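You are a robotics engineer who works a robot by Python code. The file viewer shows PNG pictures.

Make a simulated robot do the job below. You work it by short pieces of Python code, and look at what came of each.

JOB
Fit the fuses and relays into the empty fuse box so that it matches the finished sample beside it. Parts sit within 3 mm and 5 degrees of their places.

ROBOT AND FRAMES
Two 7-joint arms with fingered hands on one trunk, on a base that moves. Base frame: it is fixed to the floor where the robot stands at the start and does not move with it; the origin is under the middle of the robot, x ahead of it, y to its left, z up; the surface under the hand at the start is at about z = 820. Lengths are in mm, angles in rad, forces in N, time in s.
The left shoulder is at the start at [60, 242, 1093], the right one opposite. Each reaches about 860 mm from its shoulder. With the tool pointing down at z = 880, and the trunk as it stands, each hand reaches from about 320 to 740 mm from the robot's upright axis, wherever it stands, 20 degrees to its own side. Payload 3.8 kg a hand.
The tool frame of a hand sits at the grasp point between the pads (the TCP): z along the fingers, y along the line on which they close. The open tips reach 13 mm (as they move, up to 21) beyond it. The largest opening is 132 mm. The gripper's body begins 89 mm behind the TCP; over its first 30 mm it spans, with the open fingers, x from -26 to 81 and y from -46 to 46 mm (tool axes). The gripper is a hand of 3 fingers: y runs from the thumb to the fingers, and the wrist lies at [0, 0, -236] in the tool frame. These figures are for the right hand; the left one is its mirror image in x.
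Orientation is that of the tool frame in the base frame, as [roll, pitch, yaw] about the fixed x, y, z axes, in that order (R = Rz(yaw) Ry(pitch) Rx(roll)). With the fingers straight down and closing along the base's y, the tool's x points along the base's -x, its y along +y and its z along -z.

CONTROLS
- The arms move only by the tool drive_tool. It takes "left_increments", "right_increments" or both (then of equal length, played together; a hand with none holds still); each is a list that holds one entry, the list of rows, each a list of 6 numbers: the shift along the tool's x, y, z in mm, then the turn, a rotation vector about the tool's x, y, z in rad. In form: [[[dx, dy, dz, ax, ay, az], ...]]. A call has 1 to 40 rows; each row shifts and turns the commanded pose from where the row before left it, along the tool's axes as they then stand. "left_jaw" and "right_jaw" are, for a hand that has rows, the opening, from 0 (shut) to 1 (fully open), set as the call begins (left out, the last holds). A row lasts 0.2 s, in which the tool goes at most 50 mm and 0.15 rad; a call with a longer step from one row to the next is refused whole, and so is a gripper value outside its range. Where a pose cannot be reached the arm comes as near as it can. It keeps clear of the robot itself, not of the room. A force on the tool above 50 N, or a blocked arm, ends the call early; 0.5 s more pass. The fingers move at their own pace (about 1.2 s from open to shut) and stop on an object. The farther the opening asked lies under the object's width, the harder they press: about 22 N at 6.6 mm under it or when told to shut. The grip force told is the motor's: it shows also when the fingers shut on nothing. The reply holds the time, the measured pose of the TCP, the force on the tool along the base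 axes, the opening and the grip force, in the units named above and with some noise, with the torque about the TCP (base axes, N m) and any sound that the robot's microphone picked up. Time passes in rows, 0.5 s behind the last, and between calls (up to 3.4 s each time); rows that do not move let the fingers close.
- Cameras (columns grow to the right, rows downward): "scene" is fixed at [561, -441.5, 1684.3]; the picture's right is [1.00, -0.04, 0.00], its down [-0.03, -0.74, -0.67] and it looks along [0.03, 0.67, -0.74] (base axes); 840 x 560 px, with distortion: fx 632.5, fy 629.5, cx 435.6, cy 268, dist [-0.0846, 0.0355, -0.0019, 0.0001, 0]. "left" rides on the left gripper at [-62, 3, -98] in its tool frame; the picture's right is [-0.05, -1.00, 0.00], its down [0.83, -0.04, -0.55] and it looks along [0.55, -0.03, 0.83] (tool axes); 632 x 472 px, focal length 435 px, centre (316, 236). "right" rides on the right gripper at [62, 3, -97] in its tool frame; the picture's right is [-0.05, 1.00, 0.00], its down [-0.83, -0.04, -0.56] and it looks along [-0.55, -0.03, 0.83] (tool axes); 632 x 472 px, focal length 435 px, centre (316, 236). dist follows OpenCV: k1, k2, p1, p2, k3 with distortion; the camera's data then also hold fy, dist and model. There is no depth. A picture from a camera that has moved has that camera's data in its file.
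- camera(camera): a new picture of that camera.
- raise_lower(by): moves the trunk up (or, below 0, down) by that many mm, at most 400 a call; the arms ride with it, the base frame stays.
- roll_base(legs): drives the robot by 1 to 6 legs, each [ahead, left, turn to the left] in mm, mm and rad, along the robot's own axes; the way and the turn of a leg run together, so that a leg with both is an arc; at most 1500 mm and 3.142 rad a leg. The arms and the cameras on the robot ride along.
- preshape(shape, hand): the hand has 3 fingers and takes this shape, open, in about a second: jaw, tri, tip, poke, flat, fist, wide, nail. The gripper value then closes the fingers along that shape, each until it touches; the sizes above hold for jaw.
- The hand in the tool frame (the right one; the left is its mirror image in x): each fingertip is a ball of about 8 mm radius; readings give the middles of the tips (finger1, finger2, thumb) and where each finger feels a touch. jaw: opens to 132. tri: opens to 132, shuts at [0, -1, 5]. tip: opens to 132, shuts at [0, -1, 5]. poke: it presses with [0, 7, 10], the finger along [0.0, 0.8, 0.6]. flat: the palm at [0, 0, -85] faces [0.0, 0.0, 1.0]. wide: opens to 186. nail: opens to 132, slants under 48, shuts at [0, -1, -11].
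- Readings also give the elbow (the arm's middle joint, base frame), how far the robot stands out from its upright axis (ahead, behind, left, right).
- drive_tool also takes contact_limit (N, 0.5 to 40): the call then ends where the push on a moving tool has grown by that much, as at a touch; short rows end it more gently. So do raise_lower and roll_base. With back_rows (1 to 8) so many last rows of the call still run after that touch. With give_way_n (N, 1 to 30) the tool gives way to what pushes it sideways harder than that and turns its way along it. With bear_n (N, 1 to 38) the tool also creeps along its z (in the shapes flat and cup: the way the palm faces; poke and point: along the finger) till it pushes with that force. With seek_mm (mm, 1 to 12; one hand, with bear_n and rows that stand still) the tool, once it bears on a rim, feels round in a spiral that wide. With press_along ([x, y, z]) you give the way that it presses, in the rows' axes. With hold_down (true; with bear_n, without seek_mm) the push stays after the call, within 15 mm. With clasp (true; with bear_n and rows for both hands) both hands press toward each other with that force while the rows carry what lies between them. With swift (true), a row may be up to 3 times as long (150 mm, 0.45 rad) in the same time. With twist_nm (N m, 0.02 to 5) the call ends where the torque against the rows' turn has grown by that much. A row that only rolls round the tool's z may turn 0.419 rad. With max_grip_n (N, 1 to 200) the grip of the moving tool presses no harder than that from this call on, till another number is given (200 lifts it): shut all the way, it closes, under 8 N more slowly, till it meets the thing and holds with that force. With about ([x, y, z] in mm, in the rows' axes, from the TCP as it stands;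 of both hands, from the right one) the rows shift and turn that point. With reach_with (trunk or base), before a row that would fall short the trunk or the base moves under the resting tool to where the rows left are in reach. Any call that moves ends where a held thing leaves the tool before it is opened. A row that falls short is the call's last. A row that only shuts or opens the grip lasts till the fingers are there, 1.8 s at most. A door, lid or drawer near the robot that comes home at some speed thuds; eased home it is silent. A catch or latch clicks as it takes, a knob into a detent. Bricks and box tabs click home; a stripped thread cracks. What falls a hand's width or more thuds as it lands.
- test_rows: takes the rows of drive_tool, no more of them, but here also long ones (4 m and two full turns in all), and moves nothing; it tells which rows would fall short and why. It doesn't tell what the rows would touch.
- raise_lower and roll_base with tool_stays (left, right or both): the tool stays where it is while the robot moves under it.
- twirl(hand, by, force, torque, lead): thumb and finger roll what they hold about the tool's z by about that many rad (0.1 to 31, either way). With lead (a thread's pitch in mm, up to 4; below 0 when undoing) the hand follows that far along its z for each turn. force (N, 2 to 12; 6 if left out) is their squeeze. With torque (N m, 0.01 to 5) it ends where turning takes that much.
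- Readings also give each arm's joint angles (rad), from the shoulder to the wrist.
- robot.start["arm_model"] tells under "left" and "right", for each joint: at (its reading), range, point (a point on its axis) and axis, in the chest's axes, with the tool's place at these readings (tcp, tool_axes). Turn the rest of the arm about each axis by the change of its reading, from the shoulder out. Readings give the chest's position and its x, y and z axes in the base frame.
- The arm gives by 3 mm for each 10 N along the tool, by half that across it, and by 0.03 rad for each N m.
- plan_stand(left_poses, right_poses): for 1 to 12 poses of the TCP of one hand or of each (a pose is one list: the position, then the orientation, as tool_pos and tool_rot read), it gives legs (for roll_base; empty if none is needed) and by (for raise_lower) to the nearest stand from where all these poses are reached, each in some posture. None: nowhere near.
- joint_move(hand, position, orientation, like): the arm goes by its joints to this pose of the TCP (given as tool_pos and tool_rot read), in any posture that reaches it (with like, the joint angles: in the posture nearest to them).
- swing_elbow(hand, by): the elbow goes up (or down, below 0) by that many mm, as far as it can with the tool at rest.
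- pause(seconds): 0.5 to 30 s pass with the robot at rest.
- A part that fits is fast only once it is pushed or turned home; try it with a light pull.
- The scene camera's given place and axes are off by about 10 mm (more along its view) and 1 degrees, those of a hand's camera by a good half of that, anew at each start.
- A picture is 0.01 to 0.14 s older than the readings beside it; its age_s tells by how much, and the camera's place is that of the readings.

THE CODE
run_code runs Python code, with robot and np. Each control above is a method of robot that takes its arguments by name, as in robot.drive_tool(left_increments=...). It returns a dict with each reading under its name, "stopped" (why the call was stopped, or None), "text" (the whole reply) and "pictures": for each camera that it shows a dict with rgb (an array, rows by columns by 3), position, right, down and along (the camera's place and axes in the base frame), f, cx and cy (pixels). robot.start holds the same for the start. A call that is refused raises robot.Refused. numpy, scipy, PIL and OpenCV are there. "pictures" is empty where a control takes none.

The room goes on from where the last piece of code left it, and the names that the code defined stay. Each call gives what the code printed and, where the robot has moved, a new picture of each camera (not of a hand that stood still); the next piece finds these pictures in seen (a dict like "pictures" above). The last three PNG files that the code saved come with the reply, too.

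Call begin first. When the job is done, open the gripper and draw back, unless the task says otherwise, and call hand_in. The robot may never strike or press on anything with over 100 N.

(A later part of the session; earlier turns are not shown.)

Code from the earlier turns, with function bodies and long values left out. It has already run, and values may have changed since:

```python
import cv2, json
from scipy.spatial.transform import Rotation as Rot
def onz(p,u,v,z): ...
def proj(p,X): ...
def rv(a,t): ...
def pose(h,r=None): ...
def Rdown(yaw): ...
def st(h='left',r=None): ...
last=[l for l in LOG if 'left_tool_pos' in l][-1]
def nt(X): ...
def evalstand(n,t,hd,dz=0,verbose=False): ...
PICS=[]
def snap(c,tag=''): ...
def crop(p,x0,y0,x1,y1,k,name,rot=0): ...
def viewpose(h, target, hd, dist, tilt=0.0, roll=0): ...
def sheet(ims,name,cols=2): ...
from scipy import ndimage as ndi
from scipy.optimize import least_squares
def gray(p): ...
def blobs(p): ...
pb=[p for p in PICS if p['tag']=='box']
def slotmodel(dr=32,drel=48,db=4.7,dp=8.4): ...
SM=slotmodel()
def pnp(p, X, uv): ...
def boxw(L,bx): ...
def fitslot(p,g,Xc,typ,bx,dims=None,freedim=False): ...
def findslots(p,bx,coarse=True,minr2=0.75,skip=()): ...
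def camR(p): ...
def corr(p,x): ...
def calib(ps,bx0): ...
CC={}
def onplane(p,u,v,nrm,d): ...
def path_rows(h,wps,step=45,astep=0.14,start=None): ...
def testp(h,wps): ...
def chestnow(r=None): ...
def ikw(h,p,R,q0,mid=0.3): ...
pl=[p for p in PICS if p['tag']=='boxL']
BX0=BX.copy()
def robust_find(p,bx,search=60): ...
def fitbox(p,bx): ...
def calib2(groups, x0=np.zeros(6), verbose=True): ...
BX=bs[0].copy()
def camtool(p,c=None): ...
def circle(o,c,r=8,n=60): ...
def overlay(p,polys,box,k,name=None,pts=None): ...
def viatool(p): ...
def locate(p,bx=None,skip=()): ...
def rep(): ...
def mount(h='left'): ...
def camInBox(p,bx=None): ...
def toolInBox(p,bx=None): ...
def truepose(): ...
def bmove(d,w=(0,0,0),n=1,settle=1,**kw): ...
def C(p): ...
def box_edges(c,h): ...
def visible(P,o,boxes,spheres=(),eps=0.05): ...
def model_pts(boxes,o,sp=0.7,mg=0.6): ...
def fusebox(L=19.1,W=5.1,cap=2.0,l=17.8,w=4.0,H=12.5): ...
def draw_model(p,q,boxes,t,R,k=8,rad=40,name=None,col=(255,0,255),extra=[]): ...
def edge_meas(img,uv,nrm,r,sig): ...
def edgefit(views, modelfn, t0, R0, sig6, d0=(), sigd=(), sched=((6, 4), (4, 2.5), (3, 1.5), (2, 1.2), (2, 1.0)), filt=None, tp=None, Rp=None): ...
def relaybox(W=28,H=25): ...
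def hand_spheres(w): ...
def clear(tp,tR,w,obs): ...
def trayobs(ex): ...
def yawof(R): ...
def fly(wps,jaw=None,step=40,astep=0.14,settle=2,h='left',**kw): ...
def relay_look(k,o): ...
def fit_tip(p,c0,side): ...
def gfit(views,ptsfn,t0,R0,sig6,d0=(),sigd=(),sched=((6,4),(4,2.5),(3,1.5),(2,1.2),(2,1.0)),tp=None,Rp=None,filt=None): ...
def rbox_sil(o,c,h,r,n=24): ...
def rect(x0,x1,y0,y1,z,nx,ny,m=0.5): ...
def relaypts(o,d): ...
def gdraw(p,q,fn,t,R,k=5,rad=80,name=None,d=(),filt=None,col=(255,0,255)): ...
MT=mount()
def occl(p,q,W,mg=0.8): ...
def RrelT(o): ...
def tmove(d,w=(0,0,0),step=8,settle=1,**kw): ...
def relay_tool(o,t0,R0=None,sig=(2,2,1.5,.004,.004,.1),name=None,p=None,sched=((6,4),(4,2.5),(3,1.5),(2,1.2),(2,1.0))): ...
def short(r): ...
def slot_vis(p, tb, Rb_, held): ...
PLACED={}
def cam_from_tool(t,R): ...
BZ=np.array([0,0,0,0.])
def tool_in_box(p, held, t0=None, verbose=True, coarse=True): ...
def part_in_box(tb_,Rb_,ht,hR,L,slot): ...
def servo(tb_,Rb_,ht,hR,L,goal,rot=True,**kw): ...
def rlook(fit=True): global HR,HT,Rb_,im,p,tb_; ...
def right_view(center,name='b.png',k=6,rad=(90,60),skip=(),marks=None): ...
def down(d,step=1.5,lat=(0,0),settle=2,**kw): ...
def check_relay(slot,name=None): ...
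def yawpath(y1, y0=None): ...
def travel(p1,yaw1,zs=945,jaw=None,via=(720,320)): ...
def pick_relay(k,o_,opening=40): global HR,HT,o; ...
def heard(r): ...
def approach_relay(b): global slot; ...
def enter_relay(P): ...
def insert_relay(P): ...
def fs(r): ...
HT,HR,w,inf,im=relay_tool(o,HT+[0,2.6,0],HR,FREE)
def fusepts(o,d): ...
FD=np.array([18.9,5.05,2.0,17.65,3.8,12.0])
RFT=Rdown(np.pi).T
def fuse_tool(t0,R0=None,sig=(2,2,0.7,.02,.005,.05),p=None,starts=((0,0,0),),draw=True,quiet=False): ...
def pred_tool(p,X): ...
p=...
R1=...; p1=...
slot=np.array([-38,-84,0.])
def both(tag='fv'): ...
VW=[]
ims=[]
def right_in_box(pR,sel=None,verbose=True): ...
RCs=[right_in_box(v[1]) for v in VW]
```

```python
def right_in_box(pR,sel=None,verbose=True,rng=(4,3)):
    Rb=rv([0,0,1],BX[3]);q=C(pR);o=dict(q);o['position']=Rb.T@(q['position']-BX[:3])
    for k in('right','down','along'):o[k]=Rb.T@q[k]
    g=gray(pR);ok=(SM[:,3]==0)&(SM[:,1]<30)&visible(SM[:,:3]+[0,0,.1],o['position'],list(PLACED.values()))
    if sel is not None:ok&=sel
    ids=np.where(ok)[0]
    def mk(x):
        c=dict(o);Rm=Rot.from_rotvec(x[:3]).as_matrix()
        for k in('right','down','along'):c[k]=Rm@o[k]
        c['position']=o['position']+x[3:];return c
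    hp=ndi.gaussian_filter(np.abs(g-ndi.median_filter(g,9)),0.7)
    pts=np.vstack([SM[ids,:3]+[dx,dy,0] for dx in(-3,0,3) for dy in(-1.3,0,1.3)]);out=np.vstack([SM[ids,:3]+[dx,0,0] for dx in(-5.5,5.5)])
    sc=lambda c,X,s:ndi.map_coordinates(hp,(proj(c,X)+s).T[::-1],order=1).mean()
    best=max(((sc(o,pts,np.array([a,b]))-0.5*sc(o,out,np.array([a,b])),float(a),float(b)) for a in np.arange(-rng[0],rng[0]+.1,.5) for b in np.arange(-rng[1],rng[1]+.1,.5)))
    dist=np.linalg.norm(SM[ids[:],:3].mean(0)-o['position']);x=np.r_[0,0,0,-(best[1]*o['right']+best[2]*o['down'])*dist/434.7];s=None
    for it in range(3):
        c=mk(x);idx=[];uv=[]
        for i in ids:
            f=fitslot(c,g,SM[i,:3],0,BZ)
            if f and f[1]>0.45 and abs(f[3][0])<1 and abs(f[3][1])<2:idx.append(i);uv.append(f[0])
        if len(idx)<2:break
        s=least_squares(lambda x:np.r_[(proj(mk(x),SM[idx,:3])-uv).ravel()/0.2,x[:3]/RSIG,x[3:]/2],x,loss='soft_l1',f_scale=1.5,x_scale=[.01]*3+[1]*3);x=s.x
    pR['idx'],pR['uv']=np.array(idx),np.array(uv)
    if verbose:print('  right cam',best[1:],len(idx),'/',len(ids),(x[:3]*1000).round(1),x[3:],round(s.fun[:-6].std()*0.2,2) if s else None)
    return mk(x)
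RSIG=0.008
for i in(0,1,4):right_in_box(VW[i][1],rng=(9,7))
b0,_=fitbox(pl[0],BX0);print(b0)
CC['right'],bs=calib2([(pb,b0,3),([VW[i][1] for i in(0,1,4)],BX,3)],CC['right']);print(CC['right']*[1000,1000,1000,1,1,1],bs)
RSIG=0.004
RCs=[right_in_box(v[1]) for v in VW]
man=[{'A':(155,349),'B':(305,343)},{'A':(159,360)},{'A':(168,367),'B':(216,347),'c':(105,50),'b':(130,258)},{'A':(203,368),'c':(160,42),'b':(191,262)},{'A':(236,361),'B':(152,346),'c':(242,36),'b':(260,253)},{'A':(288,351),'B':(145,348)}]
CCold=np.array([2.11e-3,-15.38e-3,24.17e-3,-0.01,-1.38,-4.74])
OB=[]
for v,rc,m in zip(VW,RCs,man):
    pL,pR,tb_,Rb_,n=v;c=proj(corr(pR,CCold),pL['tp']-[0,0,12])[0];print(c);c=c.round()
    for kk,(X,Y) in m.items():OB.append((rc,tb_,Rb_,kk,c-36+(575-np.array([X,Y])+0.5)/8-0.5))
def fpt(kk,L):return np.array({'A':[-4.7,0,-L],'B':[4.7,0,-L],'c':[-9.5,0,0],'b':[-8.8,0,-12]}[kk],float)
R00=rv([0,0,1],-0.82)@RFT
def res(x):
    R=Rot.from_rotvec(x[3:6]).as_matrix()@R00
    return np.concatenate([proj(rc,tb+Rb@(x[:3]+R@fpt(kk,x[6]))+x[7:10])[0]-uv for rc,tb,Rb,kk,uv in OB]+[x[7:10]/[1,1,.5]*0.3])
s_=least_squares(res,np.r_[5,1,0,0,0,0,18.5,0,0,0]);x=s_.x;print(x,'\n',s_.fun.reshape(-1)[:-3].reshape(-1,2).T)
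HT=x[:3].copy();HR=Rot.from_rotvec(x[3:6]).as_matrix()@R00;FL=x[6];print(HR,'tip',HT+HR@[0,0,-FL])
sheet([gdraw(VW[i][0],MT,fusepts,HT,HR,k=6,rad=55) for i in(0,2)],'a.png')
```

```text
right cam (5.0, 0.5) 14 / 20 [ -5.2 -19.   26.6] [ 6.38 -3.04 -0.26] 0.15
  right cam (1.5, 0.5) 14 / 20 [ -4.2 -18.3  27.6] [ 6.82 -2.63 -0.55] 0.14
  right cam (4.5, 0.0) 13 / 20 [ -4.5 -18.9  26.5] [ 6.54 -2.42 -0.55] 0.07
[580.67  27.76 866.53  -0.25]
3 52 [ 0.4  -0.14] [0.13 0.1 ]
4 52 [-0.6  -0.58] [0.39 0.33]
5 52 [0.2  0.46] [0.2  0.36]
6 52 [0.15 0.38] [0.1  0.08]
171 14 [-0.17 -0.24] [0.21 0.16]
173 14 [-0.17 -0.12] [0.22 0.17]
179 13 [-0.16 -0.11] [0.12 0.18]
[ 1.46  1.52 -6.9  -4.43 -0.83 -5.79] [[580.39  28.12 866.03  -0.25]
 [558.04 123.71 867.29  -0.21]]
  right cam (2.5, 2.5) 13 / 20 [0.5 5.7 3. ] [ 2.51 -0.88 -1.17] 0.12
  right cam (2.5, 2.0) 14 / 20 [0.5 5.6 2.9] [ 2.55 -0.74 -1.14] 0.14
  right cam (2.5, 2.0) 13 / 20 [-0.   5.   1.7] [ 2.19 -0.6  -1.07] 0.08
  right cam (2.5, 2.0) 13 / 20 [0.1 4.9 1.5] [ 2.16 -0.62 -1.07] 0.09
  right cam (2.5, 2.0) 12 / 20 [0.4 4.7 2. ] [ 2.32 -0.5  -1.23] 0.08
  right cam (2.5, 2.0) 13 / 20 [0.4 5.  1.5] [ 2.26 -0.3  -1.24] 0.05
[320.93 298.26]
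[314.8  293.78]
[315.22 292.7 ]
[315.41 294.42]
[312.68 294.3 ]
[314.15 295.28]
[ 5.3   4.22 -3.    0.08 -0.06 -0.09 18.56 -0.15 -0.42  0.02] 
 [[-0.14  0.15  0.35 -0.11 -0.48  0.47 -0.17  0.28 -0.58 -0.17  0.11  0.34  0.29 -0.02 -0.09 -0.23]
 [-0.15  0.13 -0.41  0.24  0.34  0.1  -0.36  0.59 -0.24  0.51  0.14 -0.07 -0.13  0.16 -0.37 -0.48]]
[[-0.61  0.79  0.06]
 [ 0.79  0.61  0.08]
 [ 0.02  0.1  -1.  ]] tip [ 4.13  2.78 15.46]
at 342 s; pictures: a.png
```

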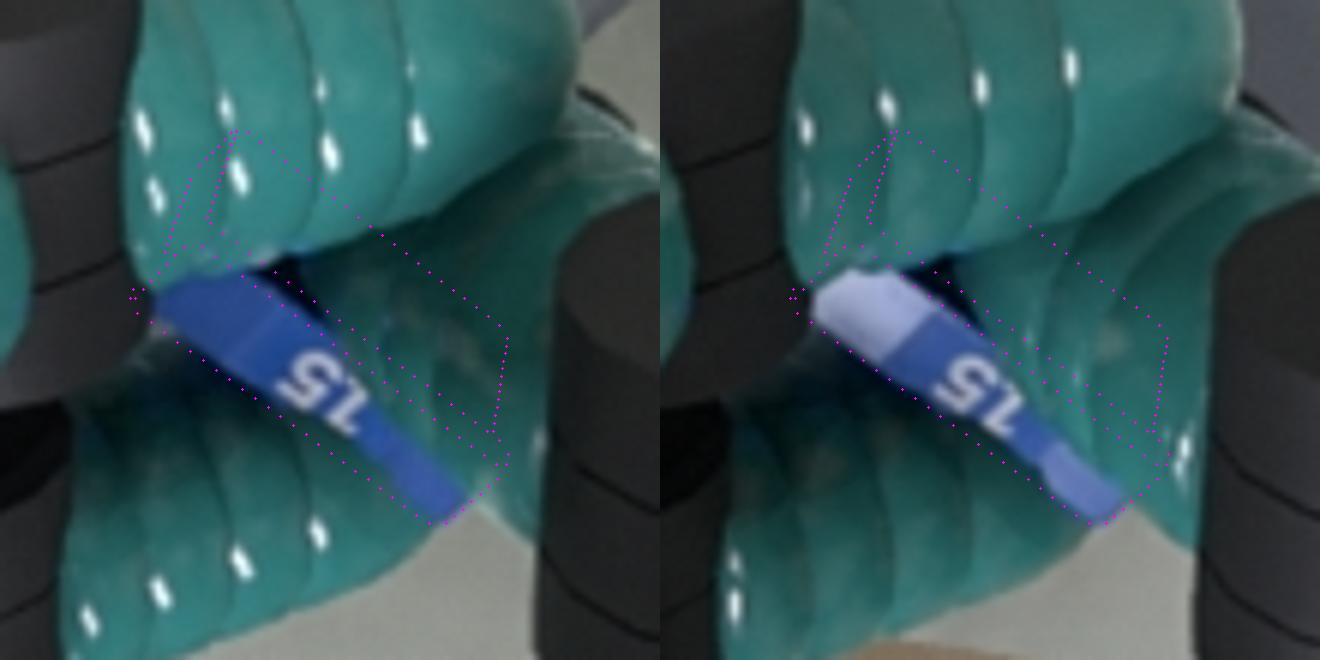

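```python
FL=18.5
def flook(v=True):
    global tb_,Rb_,p
    p=snap('left','ins');tb_,Rb_,n=tool_in_box(p,(HT,HR,fusebox(*FD)),verbose=v)
    return part_in_box(tb_,Rb_,HT,HR,FL,slot)
def blades(t,R):
    o=[]
    for s in(-4.7,4.7):o.append(np.array([[s-2.6,0,-12],[s-2.6,0,-17.5],[s-1.7,0,-18.5],[s+1.7,0,-18.5],[s+2.6,0,-17.5],[s+2.6,0,-12]])@R.T+t)
    return o
def fright(name='b.png',k=9,rad=(55,40),sel=None):
    pR=snap('right','side');rc=right_in_box(pR,sel,rng=(5,4));t=tb_+Rb_@HT;R=Rb_@HR;c=proj(rc,slot+[0,0,7])[0].round()
    polys=[(proj(rc,b),(255,0,255)) for b in blades(t,R)]
    a=overlay(pR,[],(c[0]-rad[0],c[1]-rad[1],c[0]+rad[0],c[1]+rad[1]),k)[::-1,::-1];b=overlay(pR,polys,(c[0]-rad[0],c[1]-rad[1],c[0]+rad[0],c[1]+rad[1]),k)[::-1,::-1]
    sheet([np.clip((x/255.)**0.75*255,0,255).astype(np.uint8) for x in(a,b)],name)
Rn=rv([0,0,1],BX[3])@HR.T
fly([(boxw(slot+[0,0,40],BX)[0],Rdown(np.pi+BX[3]+0.3)),(boxw(slot+[0,0,40],BX)[0],Rn)]);P,w=flook()
servo(tb_,Rb_,HT,HR,FL,slot+[0,0,10]);P,w=flook()
servo(tb_,Rb_,HT,HR,FL,slot+[0,0,3],rot=np.abs(w).max()>0.012,contact_limit=2);P,w=flook();fright(k=8)
```

```text
tool in box [-38.78 -85.48  39.17] vs read [-0.55 -1.56 -1.08] drot [-0.8  0.3 -0.1] slots 2 / 3 rms 0.03
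  TIP err [-0.86  5.05 24.35] rot mrad [ 6.  8. -4.]
  too few slots 0 4
  TIP err [ 0.72 -1.53 11.19] rot mrad [ 0. -3. -3.]
  too few slots 1 4
  TIP err [0.34 1.72 2.5 ] rot mrad [-1. -5.  0.]
  right cam (3.0, 3.0) 4 / 20 [-1.5  1.6 -3.3] [ 1.21  0.82 -1.44] 0.05
at 348 s; pictures: scene, left, b.png
```

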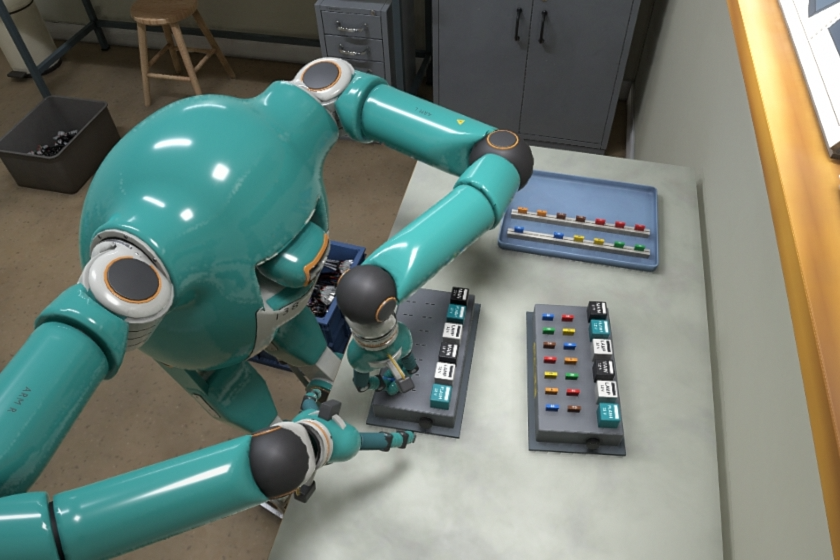

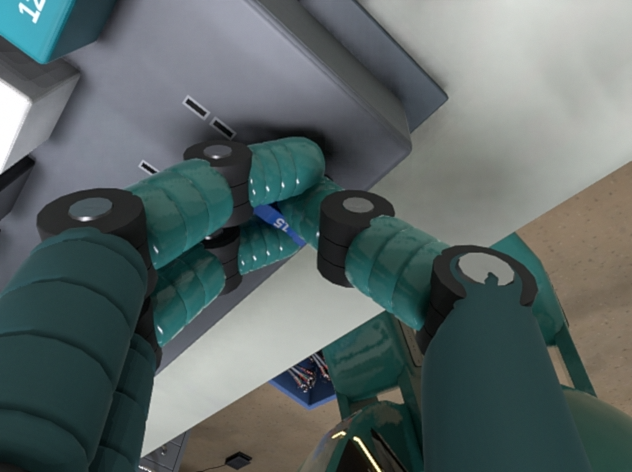

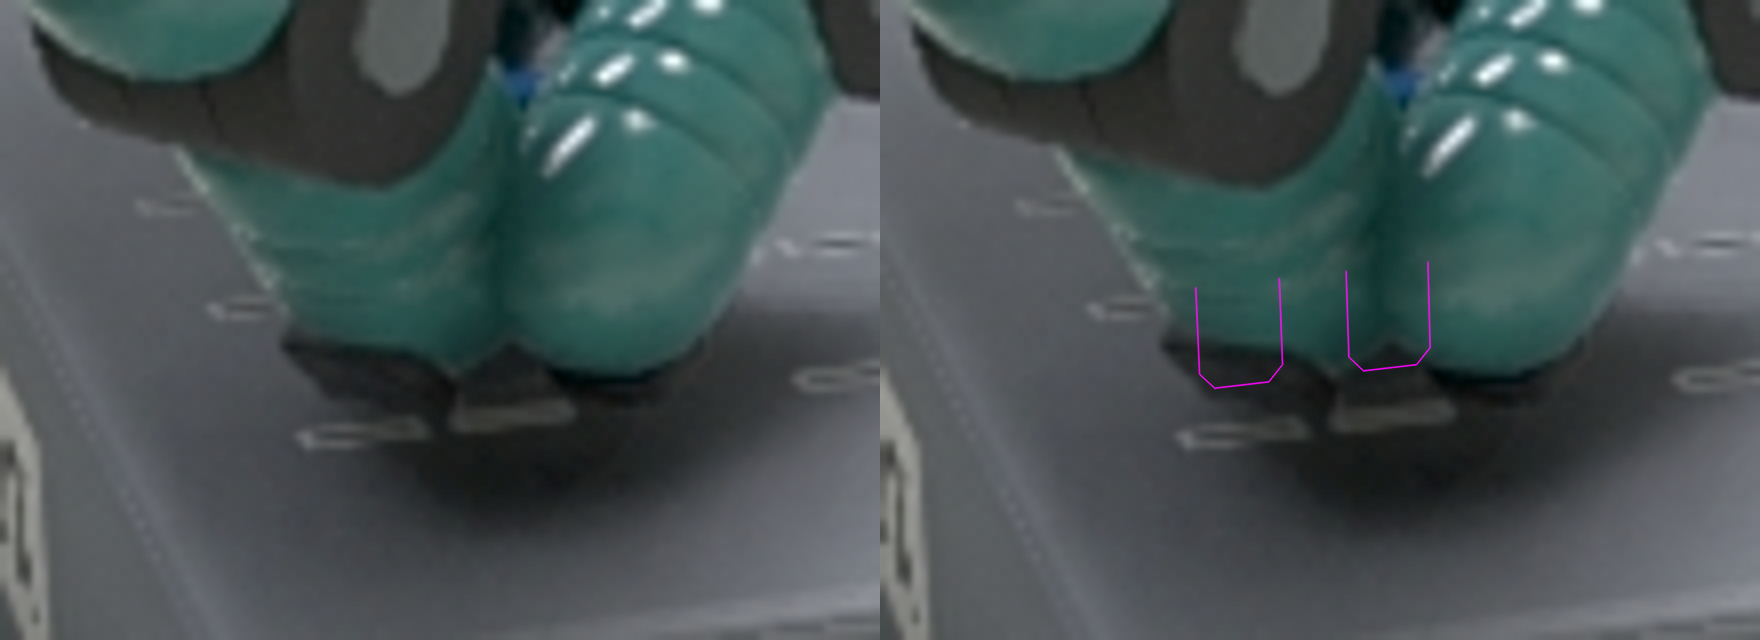

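```python
BIAS=np.array([0,0,-0.7])
def tool_in_box(p,held,t0=None,verbose=True,coarse=True,rng=4.0):
    Rb=rv([0,0,1],BX[3]);q=C(p);R0=Rb.T@camR(q)@camR(MT).T
    tr=Rb.T@(q['position']-BX[:3])-R0@MT['position']+BIAS
    t=tr.copy() if t0 is None else np.array(t0,float);R=R0;g=gray(p)
    cq=cam_from_tool(t,R);uv=proj(cq,SM[:,:3]);ok=slot_vis(p,t,R,held)&(uv[:,0]>8)&(uv[:,0]<624)&(uv[:,1]>10)&(uv[:,1]<464)&(SM[:,3]==0)
    if coarse and ok.any():
        gs=ndi.gaussian_filter(g,0.5);c=SM[ok,:3]
        def ring(hx,hy):return np.array([[x,y,0] for x in np.linspace(-hx,hx,5)*0.8 for y in(-hy,hy)]+[[x,0,0] for x in(-hx,hx)])
        rim,outr=ring(3.55,1.25),np.array([[x,y,0] for x in np.linspace(-3,3,5) for y in(-2.4,2.4)]);inn=np.array([[x,0,0] for x in np.linspace(-2.4,2.4,5)])
        G=np.array([[a,b,0] for a in np.arange(-rng,rng+.01,.3) for b in np.arange(-rng,rng+.01,.3)])
        def m(pts):
            X=(c[None,:,None]+pts[None,None]-G[:,None,None]).reshape(-1,3);return ndi.map_coordinates(gs,proj(cq,X).T[::-1],order=1,mode='nearest').reshape(len(G),len(c),-1).mean(2)
        mr=m(rim);sc=(np.clip(mr-m(outr),-20,60)+0.5*np.clip(mr-m(inn),-20,120)).sum(1);t=t+G[sc.argmax()]
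    idx=[]
    for it in range(3):
        cq=cam_from_tool(t,R);idx=[];uvs=[]
        for i in np.where(ok)[0]:
            f=fitslot(cq,g,SM[i,:3],int(SM[i,3]),BZ)
            if f and f[1]>0.7 and np.abs(f[3]).max()<(1.0 if it<2 else 0.5) and f[2][1]>10:idx.append(i);uvs.append(f[0])
        if len(idx)<1:print('  too few slots',len(idx),ok.sum());p['idx']=np.array([]);return t,R,0
        uvs=np.array(uvs)
        def res(x):return np.r_[(proj(cam_from_tool(x[:3],Rot.from_rotvec(x[3:]).as_matrix()@R0),SM[idx,:3])-uvs).ravel()/0.15,x[3:]/[.002,.002,.002],(x[:3]-tr)/[3,3,0.5]]
        s=least_squares(res,np.r_[t,Rot.from_matrix(R@R0.T).as_rotvec()],loss='soft_l1',f_scale=2,x_scale=[1,1,1,.01,.01,.01]);t=s.x[:3];R=Rot.from_rotvec(s.x[3:]).as_matrix()@R0
    p['idx'],p['uv']=np.array(idx),uvs;p['tb'],p['Rb']=t,R
    if verbose:print('  tool in box',t,'vs read',t-tr,'drot',(s.x[3:]*1000).round(1),'slots',len(idx),'/',ok.sum(),'rms',round(s.fun[:-6].std()*0.15,2))
    return t,R,len(idx)
for i in range(2):P,w=flook()
cq=cam_from_tool(tb_,Rb_)
overlay(p,[(proj(cq,SM[i,:3]+np.array([[3.2,.9,0],[-3.2,.9,0],[-3.2,-.9,0],[3.2,-.9,0],[3.2,.9,0]])),(255,0,255)) for i in range(28)],(120,70,340,230),5,'a.png');
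```

```text
tool in box [-38.02 -88.88  16.66] vs read [-0.28 -0.16 -0.  ] drot [-0.  0. -0.] slots 1 / 4 rms 0.0
  TIP err [0.06 1.55 1.8 ] rot mrad [-1. -5.  0.]
  tool in box [-38.02 -88.88  16.66] vs read [-0.28 -0.16 -0.  ] drot [-0.  0. -0.] slots 1 / 4 rms 0.0
  TIP err [0.06 1.55 1.8 ] rot mrad [-1. -5.  0.]
at 348 s; pictures: a.png
```

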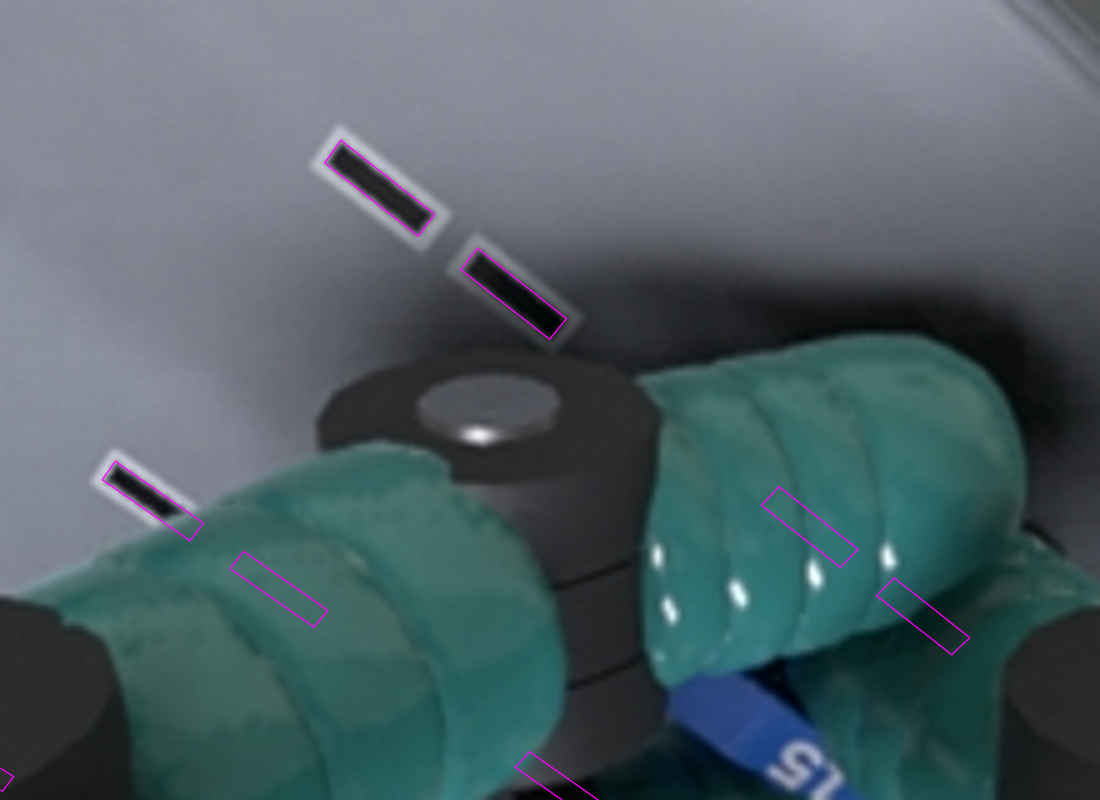

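```python
def align_fuse(h=1.2,tol=0.45,n=10):
    for i in range(n):
        P,w=flook(i==0);e=P-slot
        if abs(e[0])<tol+0.1 and abs(e[1])<tol and P[2]>0:return P
        g=slot+[0,0,h];g[:2]+=0.25*e[:2];servo(tb_,Rb_,HT,HR,FL,g,rot=False,contact_limit=2)
    return flook()[0]
P=align_fuse()
r=down(P[2]+3,step=1,contact_limit=2);fs(r);short(r);P,w=flook();fright(k=8)
```

```text
tool in box [-38.02 -88.88  16.66] vs read [-0.28 -0.16 -0.  ] drot [-0.  0. -0.] slots 1 / 4 rms 0.0
  TIP err [0.06 1.55 1.8 ] rot mrad [-1. -5.  0.]
  TIP err [-0.05  1.49  1.8 ] rot mrad [-1. -5. -0.]
  TIP err [-0.82 -0.45  1.42] rot mrad [ 1. -6. -2.]
  TIP err [-0.01 -0.15  1.28] rot mrad [ 1. -4. -4.]
   t 351.3 pos [502.3, 42.8, 881.2] F [0.2, 0.4, -0.2] T [-0.02, -0.03, -0.01] w 0.1 g 22.1 stopped in row 5 (left hand): the force on the tool changed by as much as was asked; the c []
    time: 351.3 | left_tool_pos: [502.3, 42.8, 881.2] | left_tool_rot: [3.062, -0.06, 2.025] | left_ft_force: [0.2, 0.4, -0.2] | left_wrist_torque: [-0.02, -0.03, -0.01] | left_grip_width: 0.1 | left_grasp_force: 22.1 | left_fingertips: [[-12.6, -0.3, 2.4], [11.5, 5.1, 4.3], [0.3, -4.4, 2.9]] | left_touch: [-, [8.3, 1.3, 2.6], [2.0, -1.4, 1.7]] | stopped in row 5 (left hand): the force on the tool changed by as much as was asked; the commanded pose now lies on the row's line, as far along as the tool got
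  tool in box [-38.53 -90.63  14.13] vs read [ 0.12 -0.98 -0.01] drot [-0.  0. -0.] slots 1 / 5 rms 0.0
  TIP err [-0.43 -0.21 -0.73] rot mrad [-1. -5. -2.]
  right cam (-1.0, 0.5) 1 / 20 [-10.2  -0.9  20.1] [3.81 0.04 2.11] 0.19
at 351 s; pictures: scene, b.png
```

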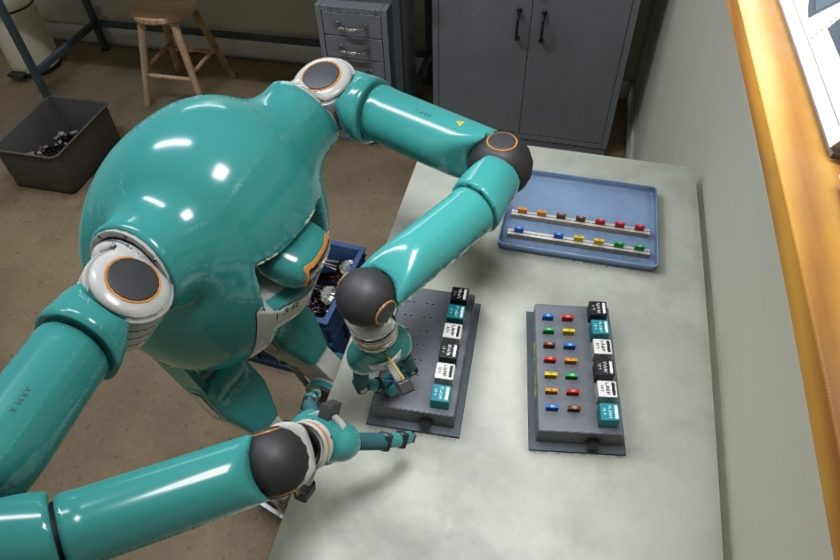

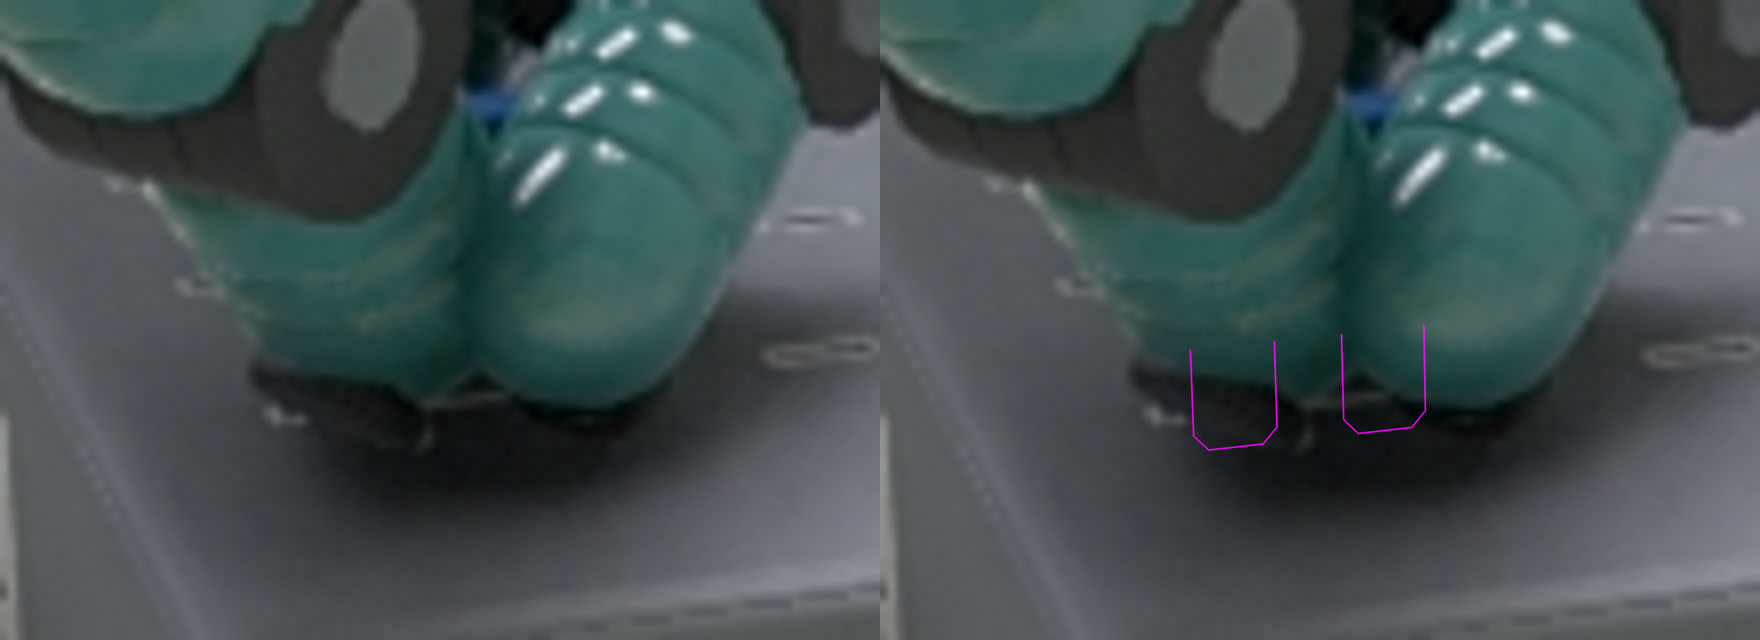

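```python
for i in range(3):
    r=down(1.5,step=0.75,contact_limit=5);fs(r);print(r['left_fingertips'],r.get('left_touch'));P,w=flook()
    if r['stopped'] or r['left_mean force'][2]>3:break
pR,im=right_view(slot+[0,0,7],k=9,rad=(55,40))
```

```text
t 352.2 pos [502.3, 42.8, 881.0] F [0.22, -0.04, 2.12] T [0.04, 0.01, -0.01] w 0.1 g 21.7  []
[[-12.6, -0.3, 2.4], [11.5, 5.1, 4.3], [0.3, -4.4, 2.9]] [None, [7.6, 2.0, 2.6], [1.6, -1.5, 1.8]]
  tool in box [-38.46 -90.64  13.93] vs read [ 0.16 -0.99 -0.02] drot [-0.  0. -0.] slots 1 / 5 rms 0.0
  TIP err [-0.36 -0.22 -0.93] rot mrad [-1. -5. -2.]
   t 353.2 pos [503.0, 43.2, 880.5] F [0.45, -0.05, 5.11] T [0.05, -0.03, -0.03] w 0.1 g 22.2  []
[[-12.6, -0.3, 2.4], [11.3, 5.2, 2.6], [-0.1, -3.6, 2.4]] [None, [8.0, 2.2, 2.6], [1.7, -0.5, 2.9]]
  tool in box [-39.01 -90.68  12.68] vs read [-0.69 -1.24 -0.02] drot [-0.  0. -0.] slots 1 / 4 rms 0.0
  TIP err [-0.89 -0.27 -2.18] rot mrad [-2. -7. -3.]
at 353 s; pictures: scene, b.png
```

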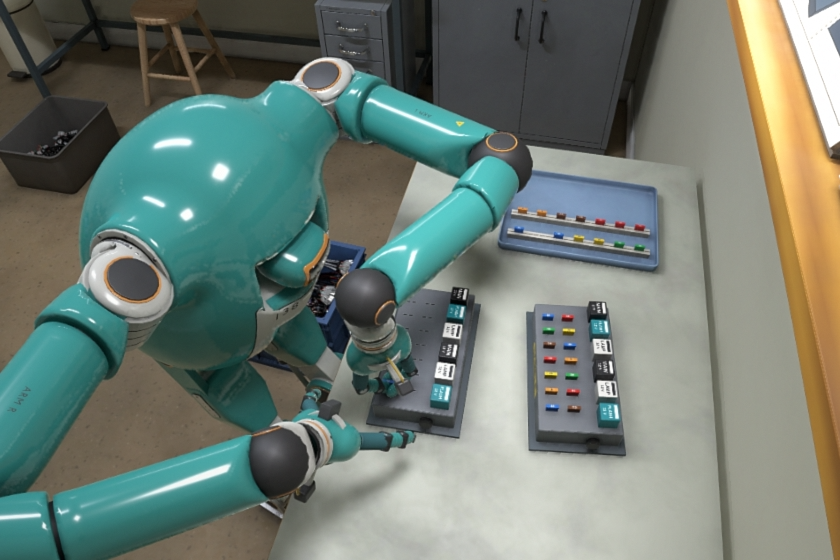

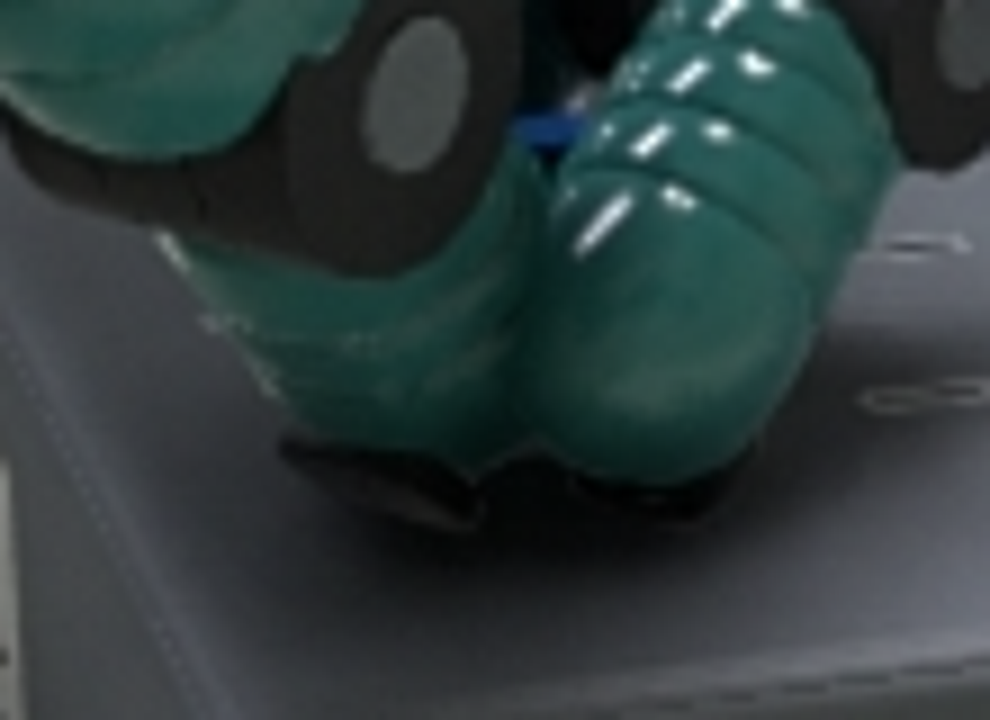

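```python
ins=[x for x in PICS if x['tag']=='ins'][-5:];sd_=[x for x in PICS if x['tag']=='side'][-3:]
def track(pa,pb_,box):
    x0,y0,x1,y1=box;A=cv2.resize(pa['rgb'][y0:y1,x0:x1],None,fx=8,fy=8,interpolation=cv2.INTER_CUBIC);B=cv2.resize(pb_['rgb'][y0-10:y1+10,x0-10:x1+10],None,fx=8,fy=8,interpolation=cv2.INTER_CUBIC)
    m=cv2.matchTemplate(B,A,cv2.TM_CCOEFF_NORMED);j=np.unravel_index(m.argmax(),m.shape);return np.array([j[1]/8-10,j[0]/8-10,m.max()])
for x in ins:print(x['tb'],'text',track(ins[0],x,(273,215,291,231)),'f1',track(ins[0],x,(203,143,233,160)),'th',track(ins[0],x,(340,195,370,213)))
sheet([overlay(x,[],(240,165,350,255),6) for x in (ins[0],ins[-1])]+[np.clip((overlay(x,[],(270,195,380,285),6)[::-1,::-1]/255.)**0.6*255,0,255).astype(np.uint8) for x in sd_[-2:]],'a.png')
```

```text
[-38.92 -90.9   16.26] text [0. 0. 1.] f1 [0. 0. 1.] th [0. 0. 1.]
[-38.11 -90.61  16.13] text [ 0.   -0.25  1.  ] f1 [0. 0. 1.] th [0.12 0.   1.  ]
[-38.53 -90.63  14.13] text [0.38 0.75 0.99] f1 [0. 0. 1.] th [0.   0.12 1.  ]
[-38.46 -90.64  13.93] text [0.25 1.12 0.99] f1 [0. 0. 1.] th [-0.12  0.12  1.  ]
[-39.01 -90.68  12.68] text [0.5  2.12 0.98] f1 [0. 0. 1.] th [-0.25  0.25  1.  ]
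at 353 s; pictures: a.png
```

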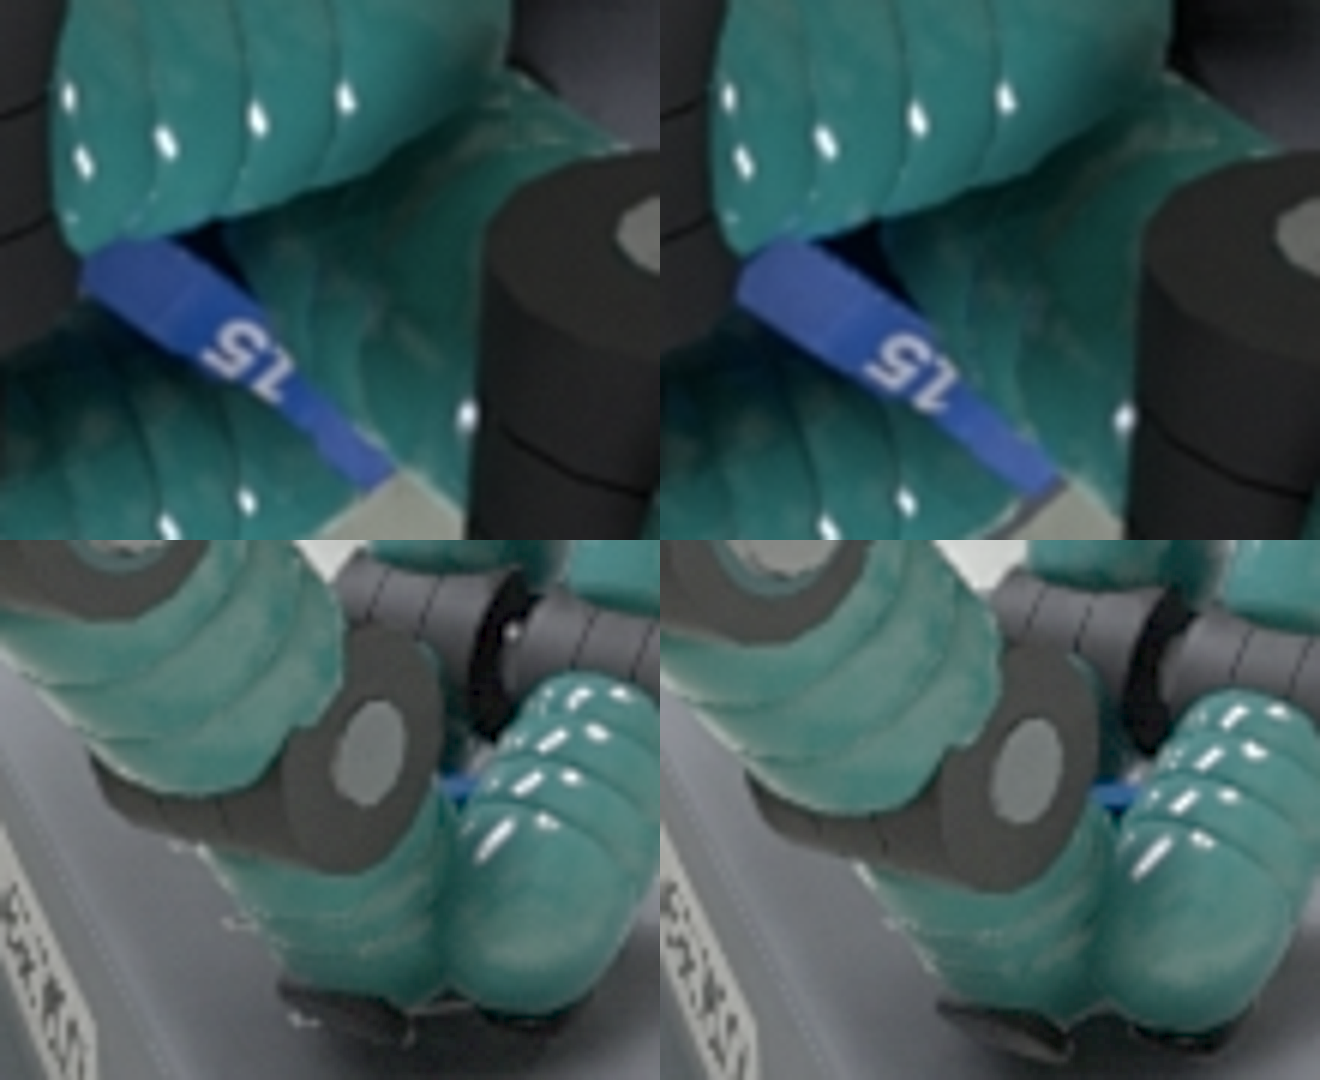

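```python
r=down(-6,step=2);r=down(-30,step=8);fs(r)
VW=[];ims=[];CS=[]
for yw in(-0.95,0.44,1.9):
    if yw>1:fly([(boxw(slot+[0,5,55],BX)[0],Rdown(np.pi+BX[3]+1.2))])
    fly([(boxw(slot+[0,5,55],BX)[0],Rdown(np.pi+BX[3]+yw))])
    pL,pR=both();tb_,Rb_,n=tool_in_box(pL,(None,None,None));rc=right_in_box(pR,rng=(6,5));VW.append((pL,pR,tb_,Rb_,rc))
    t=tb_+Rb_@HT;R=Rb_@HR;c=proj(rc,t-[0,0,12])[0].round();CS.append(c);bx=(c[0]-30,c[1]-30,c[0]+30,c[1]+30)
    ims.append(overlay(pR,[],bx,10)[::-1,::-1]);ims.append(overlay(pR,[(proj(rc,b),(255,0,255)) for b in blades(t,R)],bx,10)[::-1,::-1])
sheet(ims[0::2]+ims[1::2],'a.png',3);print(track(ins[0],VW[0][0],(273,215,291,231)))
```

```text
t 355.7 pos [502.0, 42.5, 913.6] F [0.35, 0.34, -0.08] T [0.02, -0.02, -0.01] w 0.1 g 21.8  []
  tool in box [-38.27 -79.24  53.29] vs read [0.55 0.02 0.36] drot [ 0.6 -0.3 -0.3] slots 3 / 4 rms 0.09
  right cam (2.0, 2.0) 11 / 20 [0.6 5.8 2.5] [ 2.56 -0.17 -1.37] 0.1
  tool in box [-36.07 -78.16  55.19] vs read [ 0.8  -0.34  0.32] drot [ 0.8  0.5 -0. ] slots 7 / 9 rms 0.08
  right cam (2.5, 2.0) 12 / 20 [0.1 4.9 1.8] [ 2.25 -0.54 -1.11] 0.09
  tool in box [-37.83 -79.11  54.18] vs read [ 0.59  0.03 -0.32] drot [-0.6  0.3  0.7] slots 8 / 8 rms 0.07
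  right cam (2.5, 2.0) 12 / 20 [-0.1  4.4  0.5] [ 1.87 -0.64 -1.11] 0.15
[ 1.38 -0.5   0.99]
at 363 s; pictures: scene, left, a.png
```

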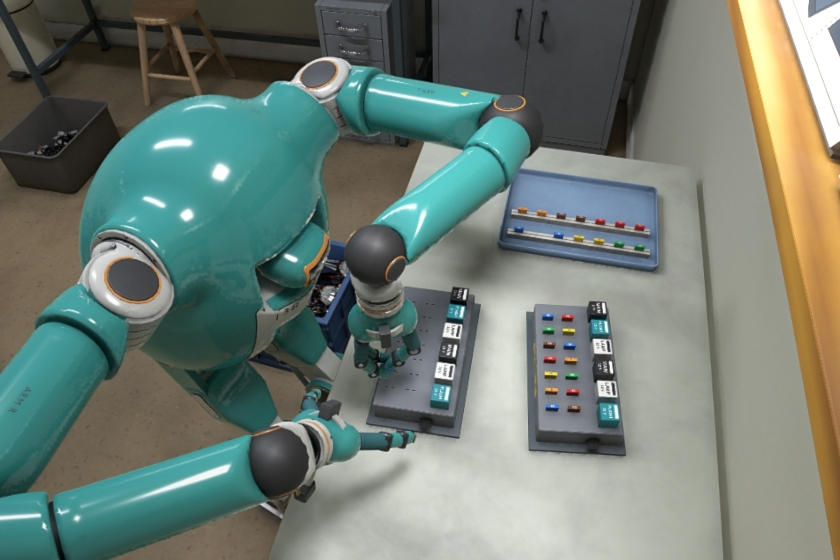

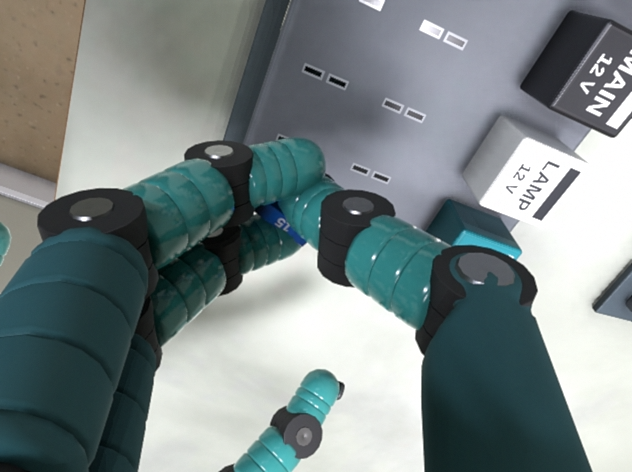

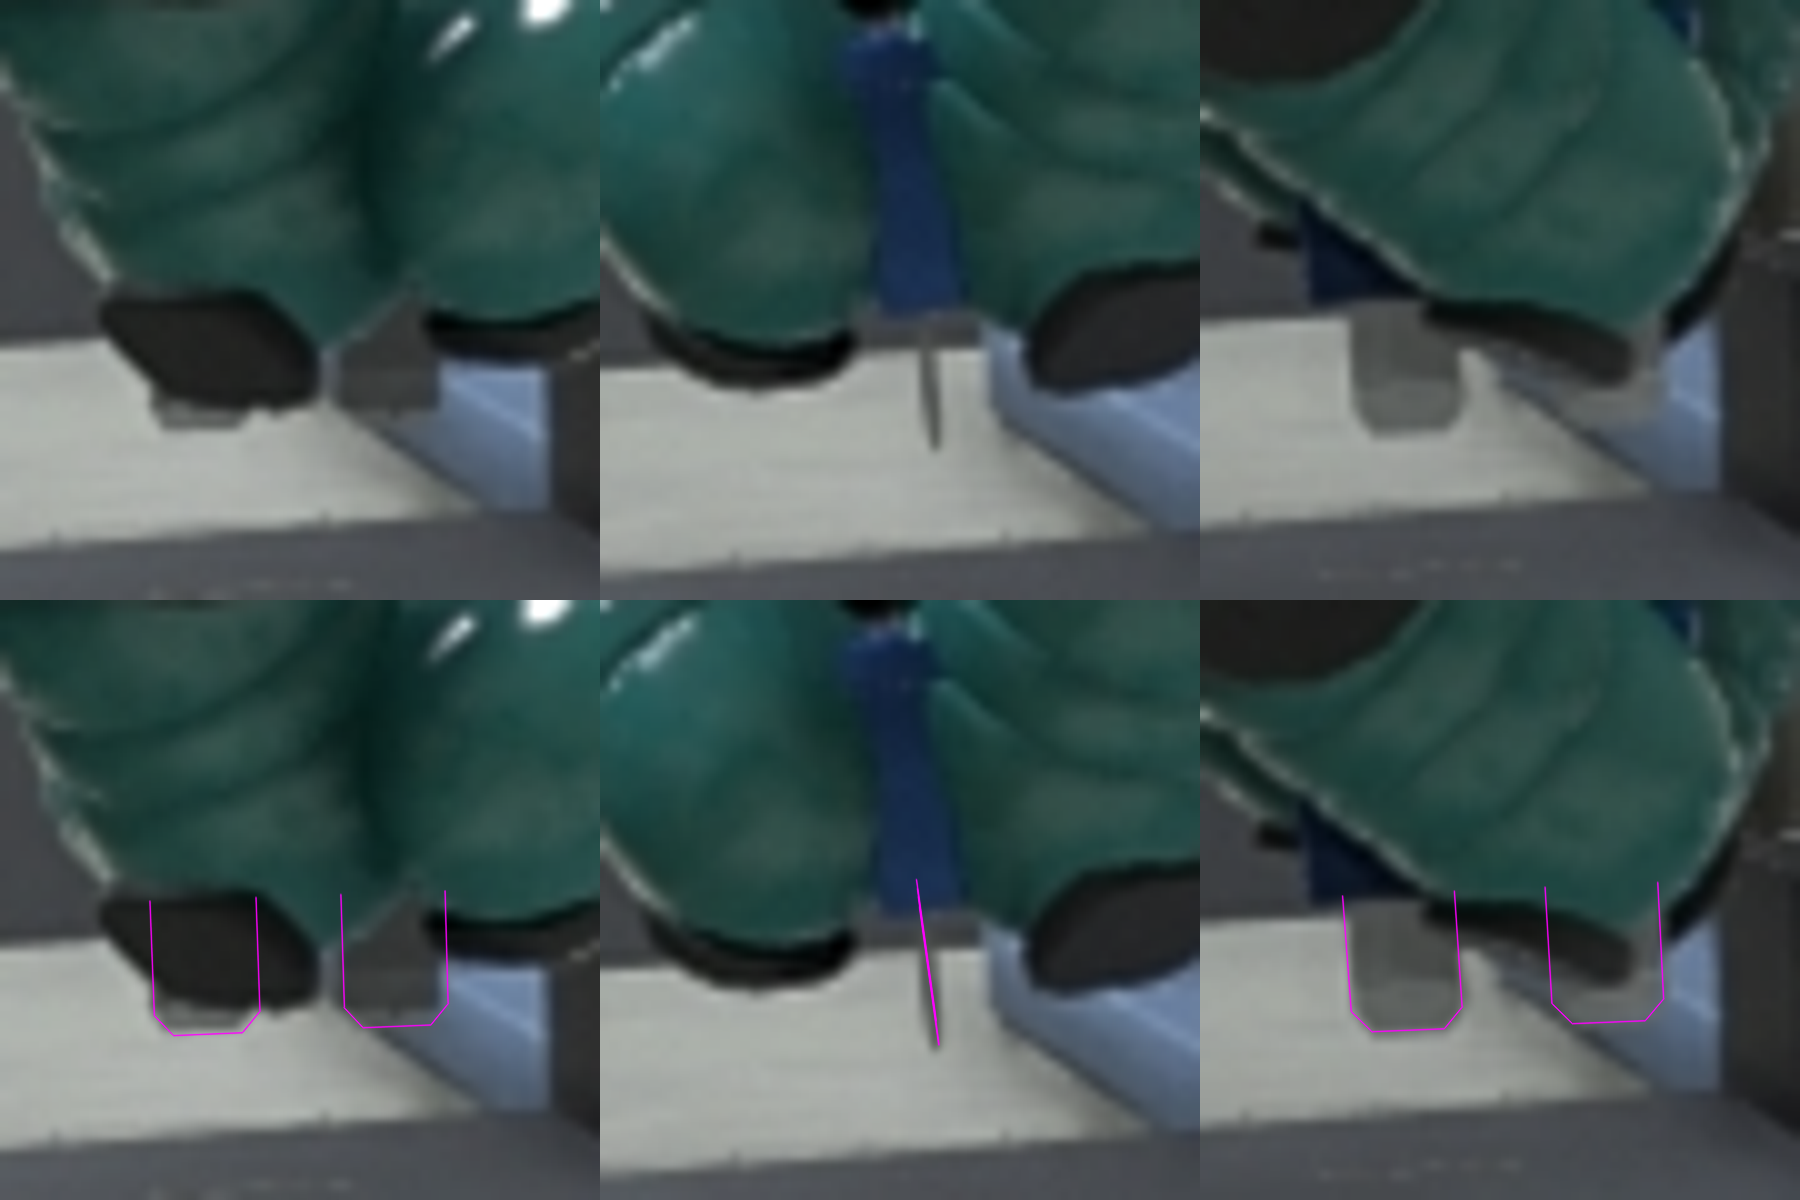

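```python
BD=np.array([-60,62,-118,118,2.5,40])
def boxpts(o,d):
    a0,a1,b0,b1,r,H=d if len(d) else BD
    P,T,V=rbox_sil(o,[(a0+a1)/2,(b0+b1)/2,-H/2-0.2],[(a1-a0)/2,(b1-b0)/2,H/2],r,n=50)
    return P,T,V&(P[:,2]>-r-0.5),np.ones(len(P))
vs=[]
for x in pl[3:]+[pl[0]]:
    bx=BX if x is not pl[0] else b0
    vs.append((x,camInBox(x,bx)))
for x,q in vs[:1]+vs[3:4]:print(q['position'])
q=vs[3][1];print([onz(q,*uv,0) for uv in[(248,1118-944),(521,1108-944),(279,1402-944),(447,1402-944)]])
def infr(p,q,W):
    uv=proj(q,W);return (uv[:,0]>80)&(uv[:,0]<500)&(uv[:,1]>3)&(uv[:,1]<468)
cs=np.array([onz(q,*uv,-1) for uv in[(248,1118-944),(521,1108-944),(279,1402-944),(447,1402-944)]])
BD[:4]=[cs[:,0].min(),cs[:,0].max(),cs[:,1].min(),cs[:,1].max()]
t,R,d,inf=gfit(vs,boxpts,np.zeros(3),np.eye(3),[1e-3]*3+[1e-5]*3,BD,[3,3,3,3,2,1e-3],sched=((10,6),(6,4),(4,2.5),(3,1.5),(2,1.0)),filt=infr);print(d,inf['q'],inf['n']);BD=d
for v in vs:
    t,R,_,inf=gfit([v],boxpts,np.zeros(3),np.eye(3),[1,1,1e-3]+[1e-5]*3,sched=((3,1.5),(2,1.0)),filt=infr);print(t,round(inf['q'],2),inf['n'])
```

```text
[ 48.38  22.26 173.08]
[  32.09 -198.75  174.76]
[array([  63.75, -115.86,    0.  ]), array([ -55.53, -118.11,    0.  ]), array([ 65.62, 112.25,   0.  ]), array([-57.35, 114.93,   0.  ])]
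[ -57.97   65.42 -117.99  117.94    3.27   40.  ] 0.8496894409937888 805
[-0.05  0.04 -0.  ] 0.93 87
[ 0.02 -0.01 -0.  ] 0.87 115
[ 0.02 -0.05 -0.  ] 1.0 98
[ 0.13 -0.05  0.  ] 0.79 140
[-0.01 -0.22  0.  ] 0.87 150
[-0.06 -0.51  0.  ] 0.71 86
[-0.04 -0.    0.  ] 1.0 45
[0.02 0.03 0.  ] 1.0 84
at 363 s; pictures: none, as the robot has not moved
```

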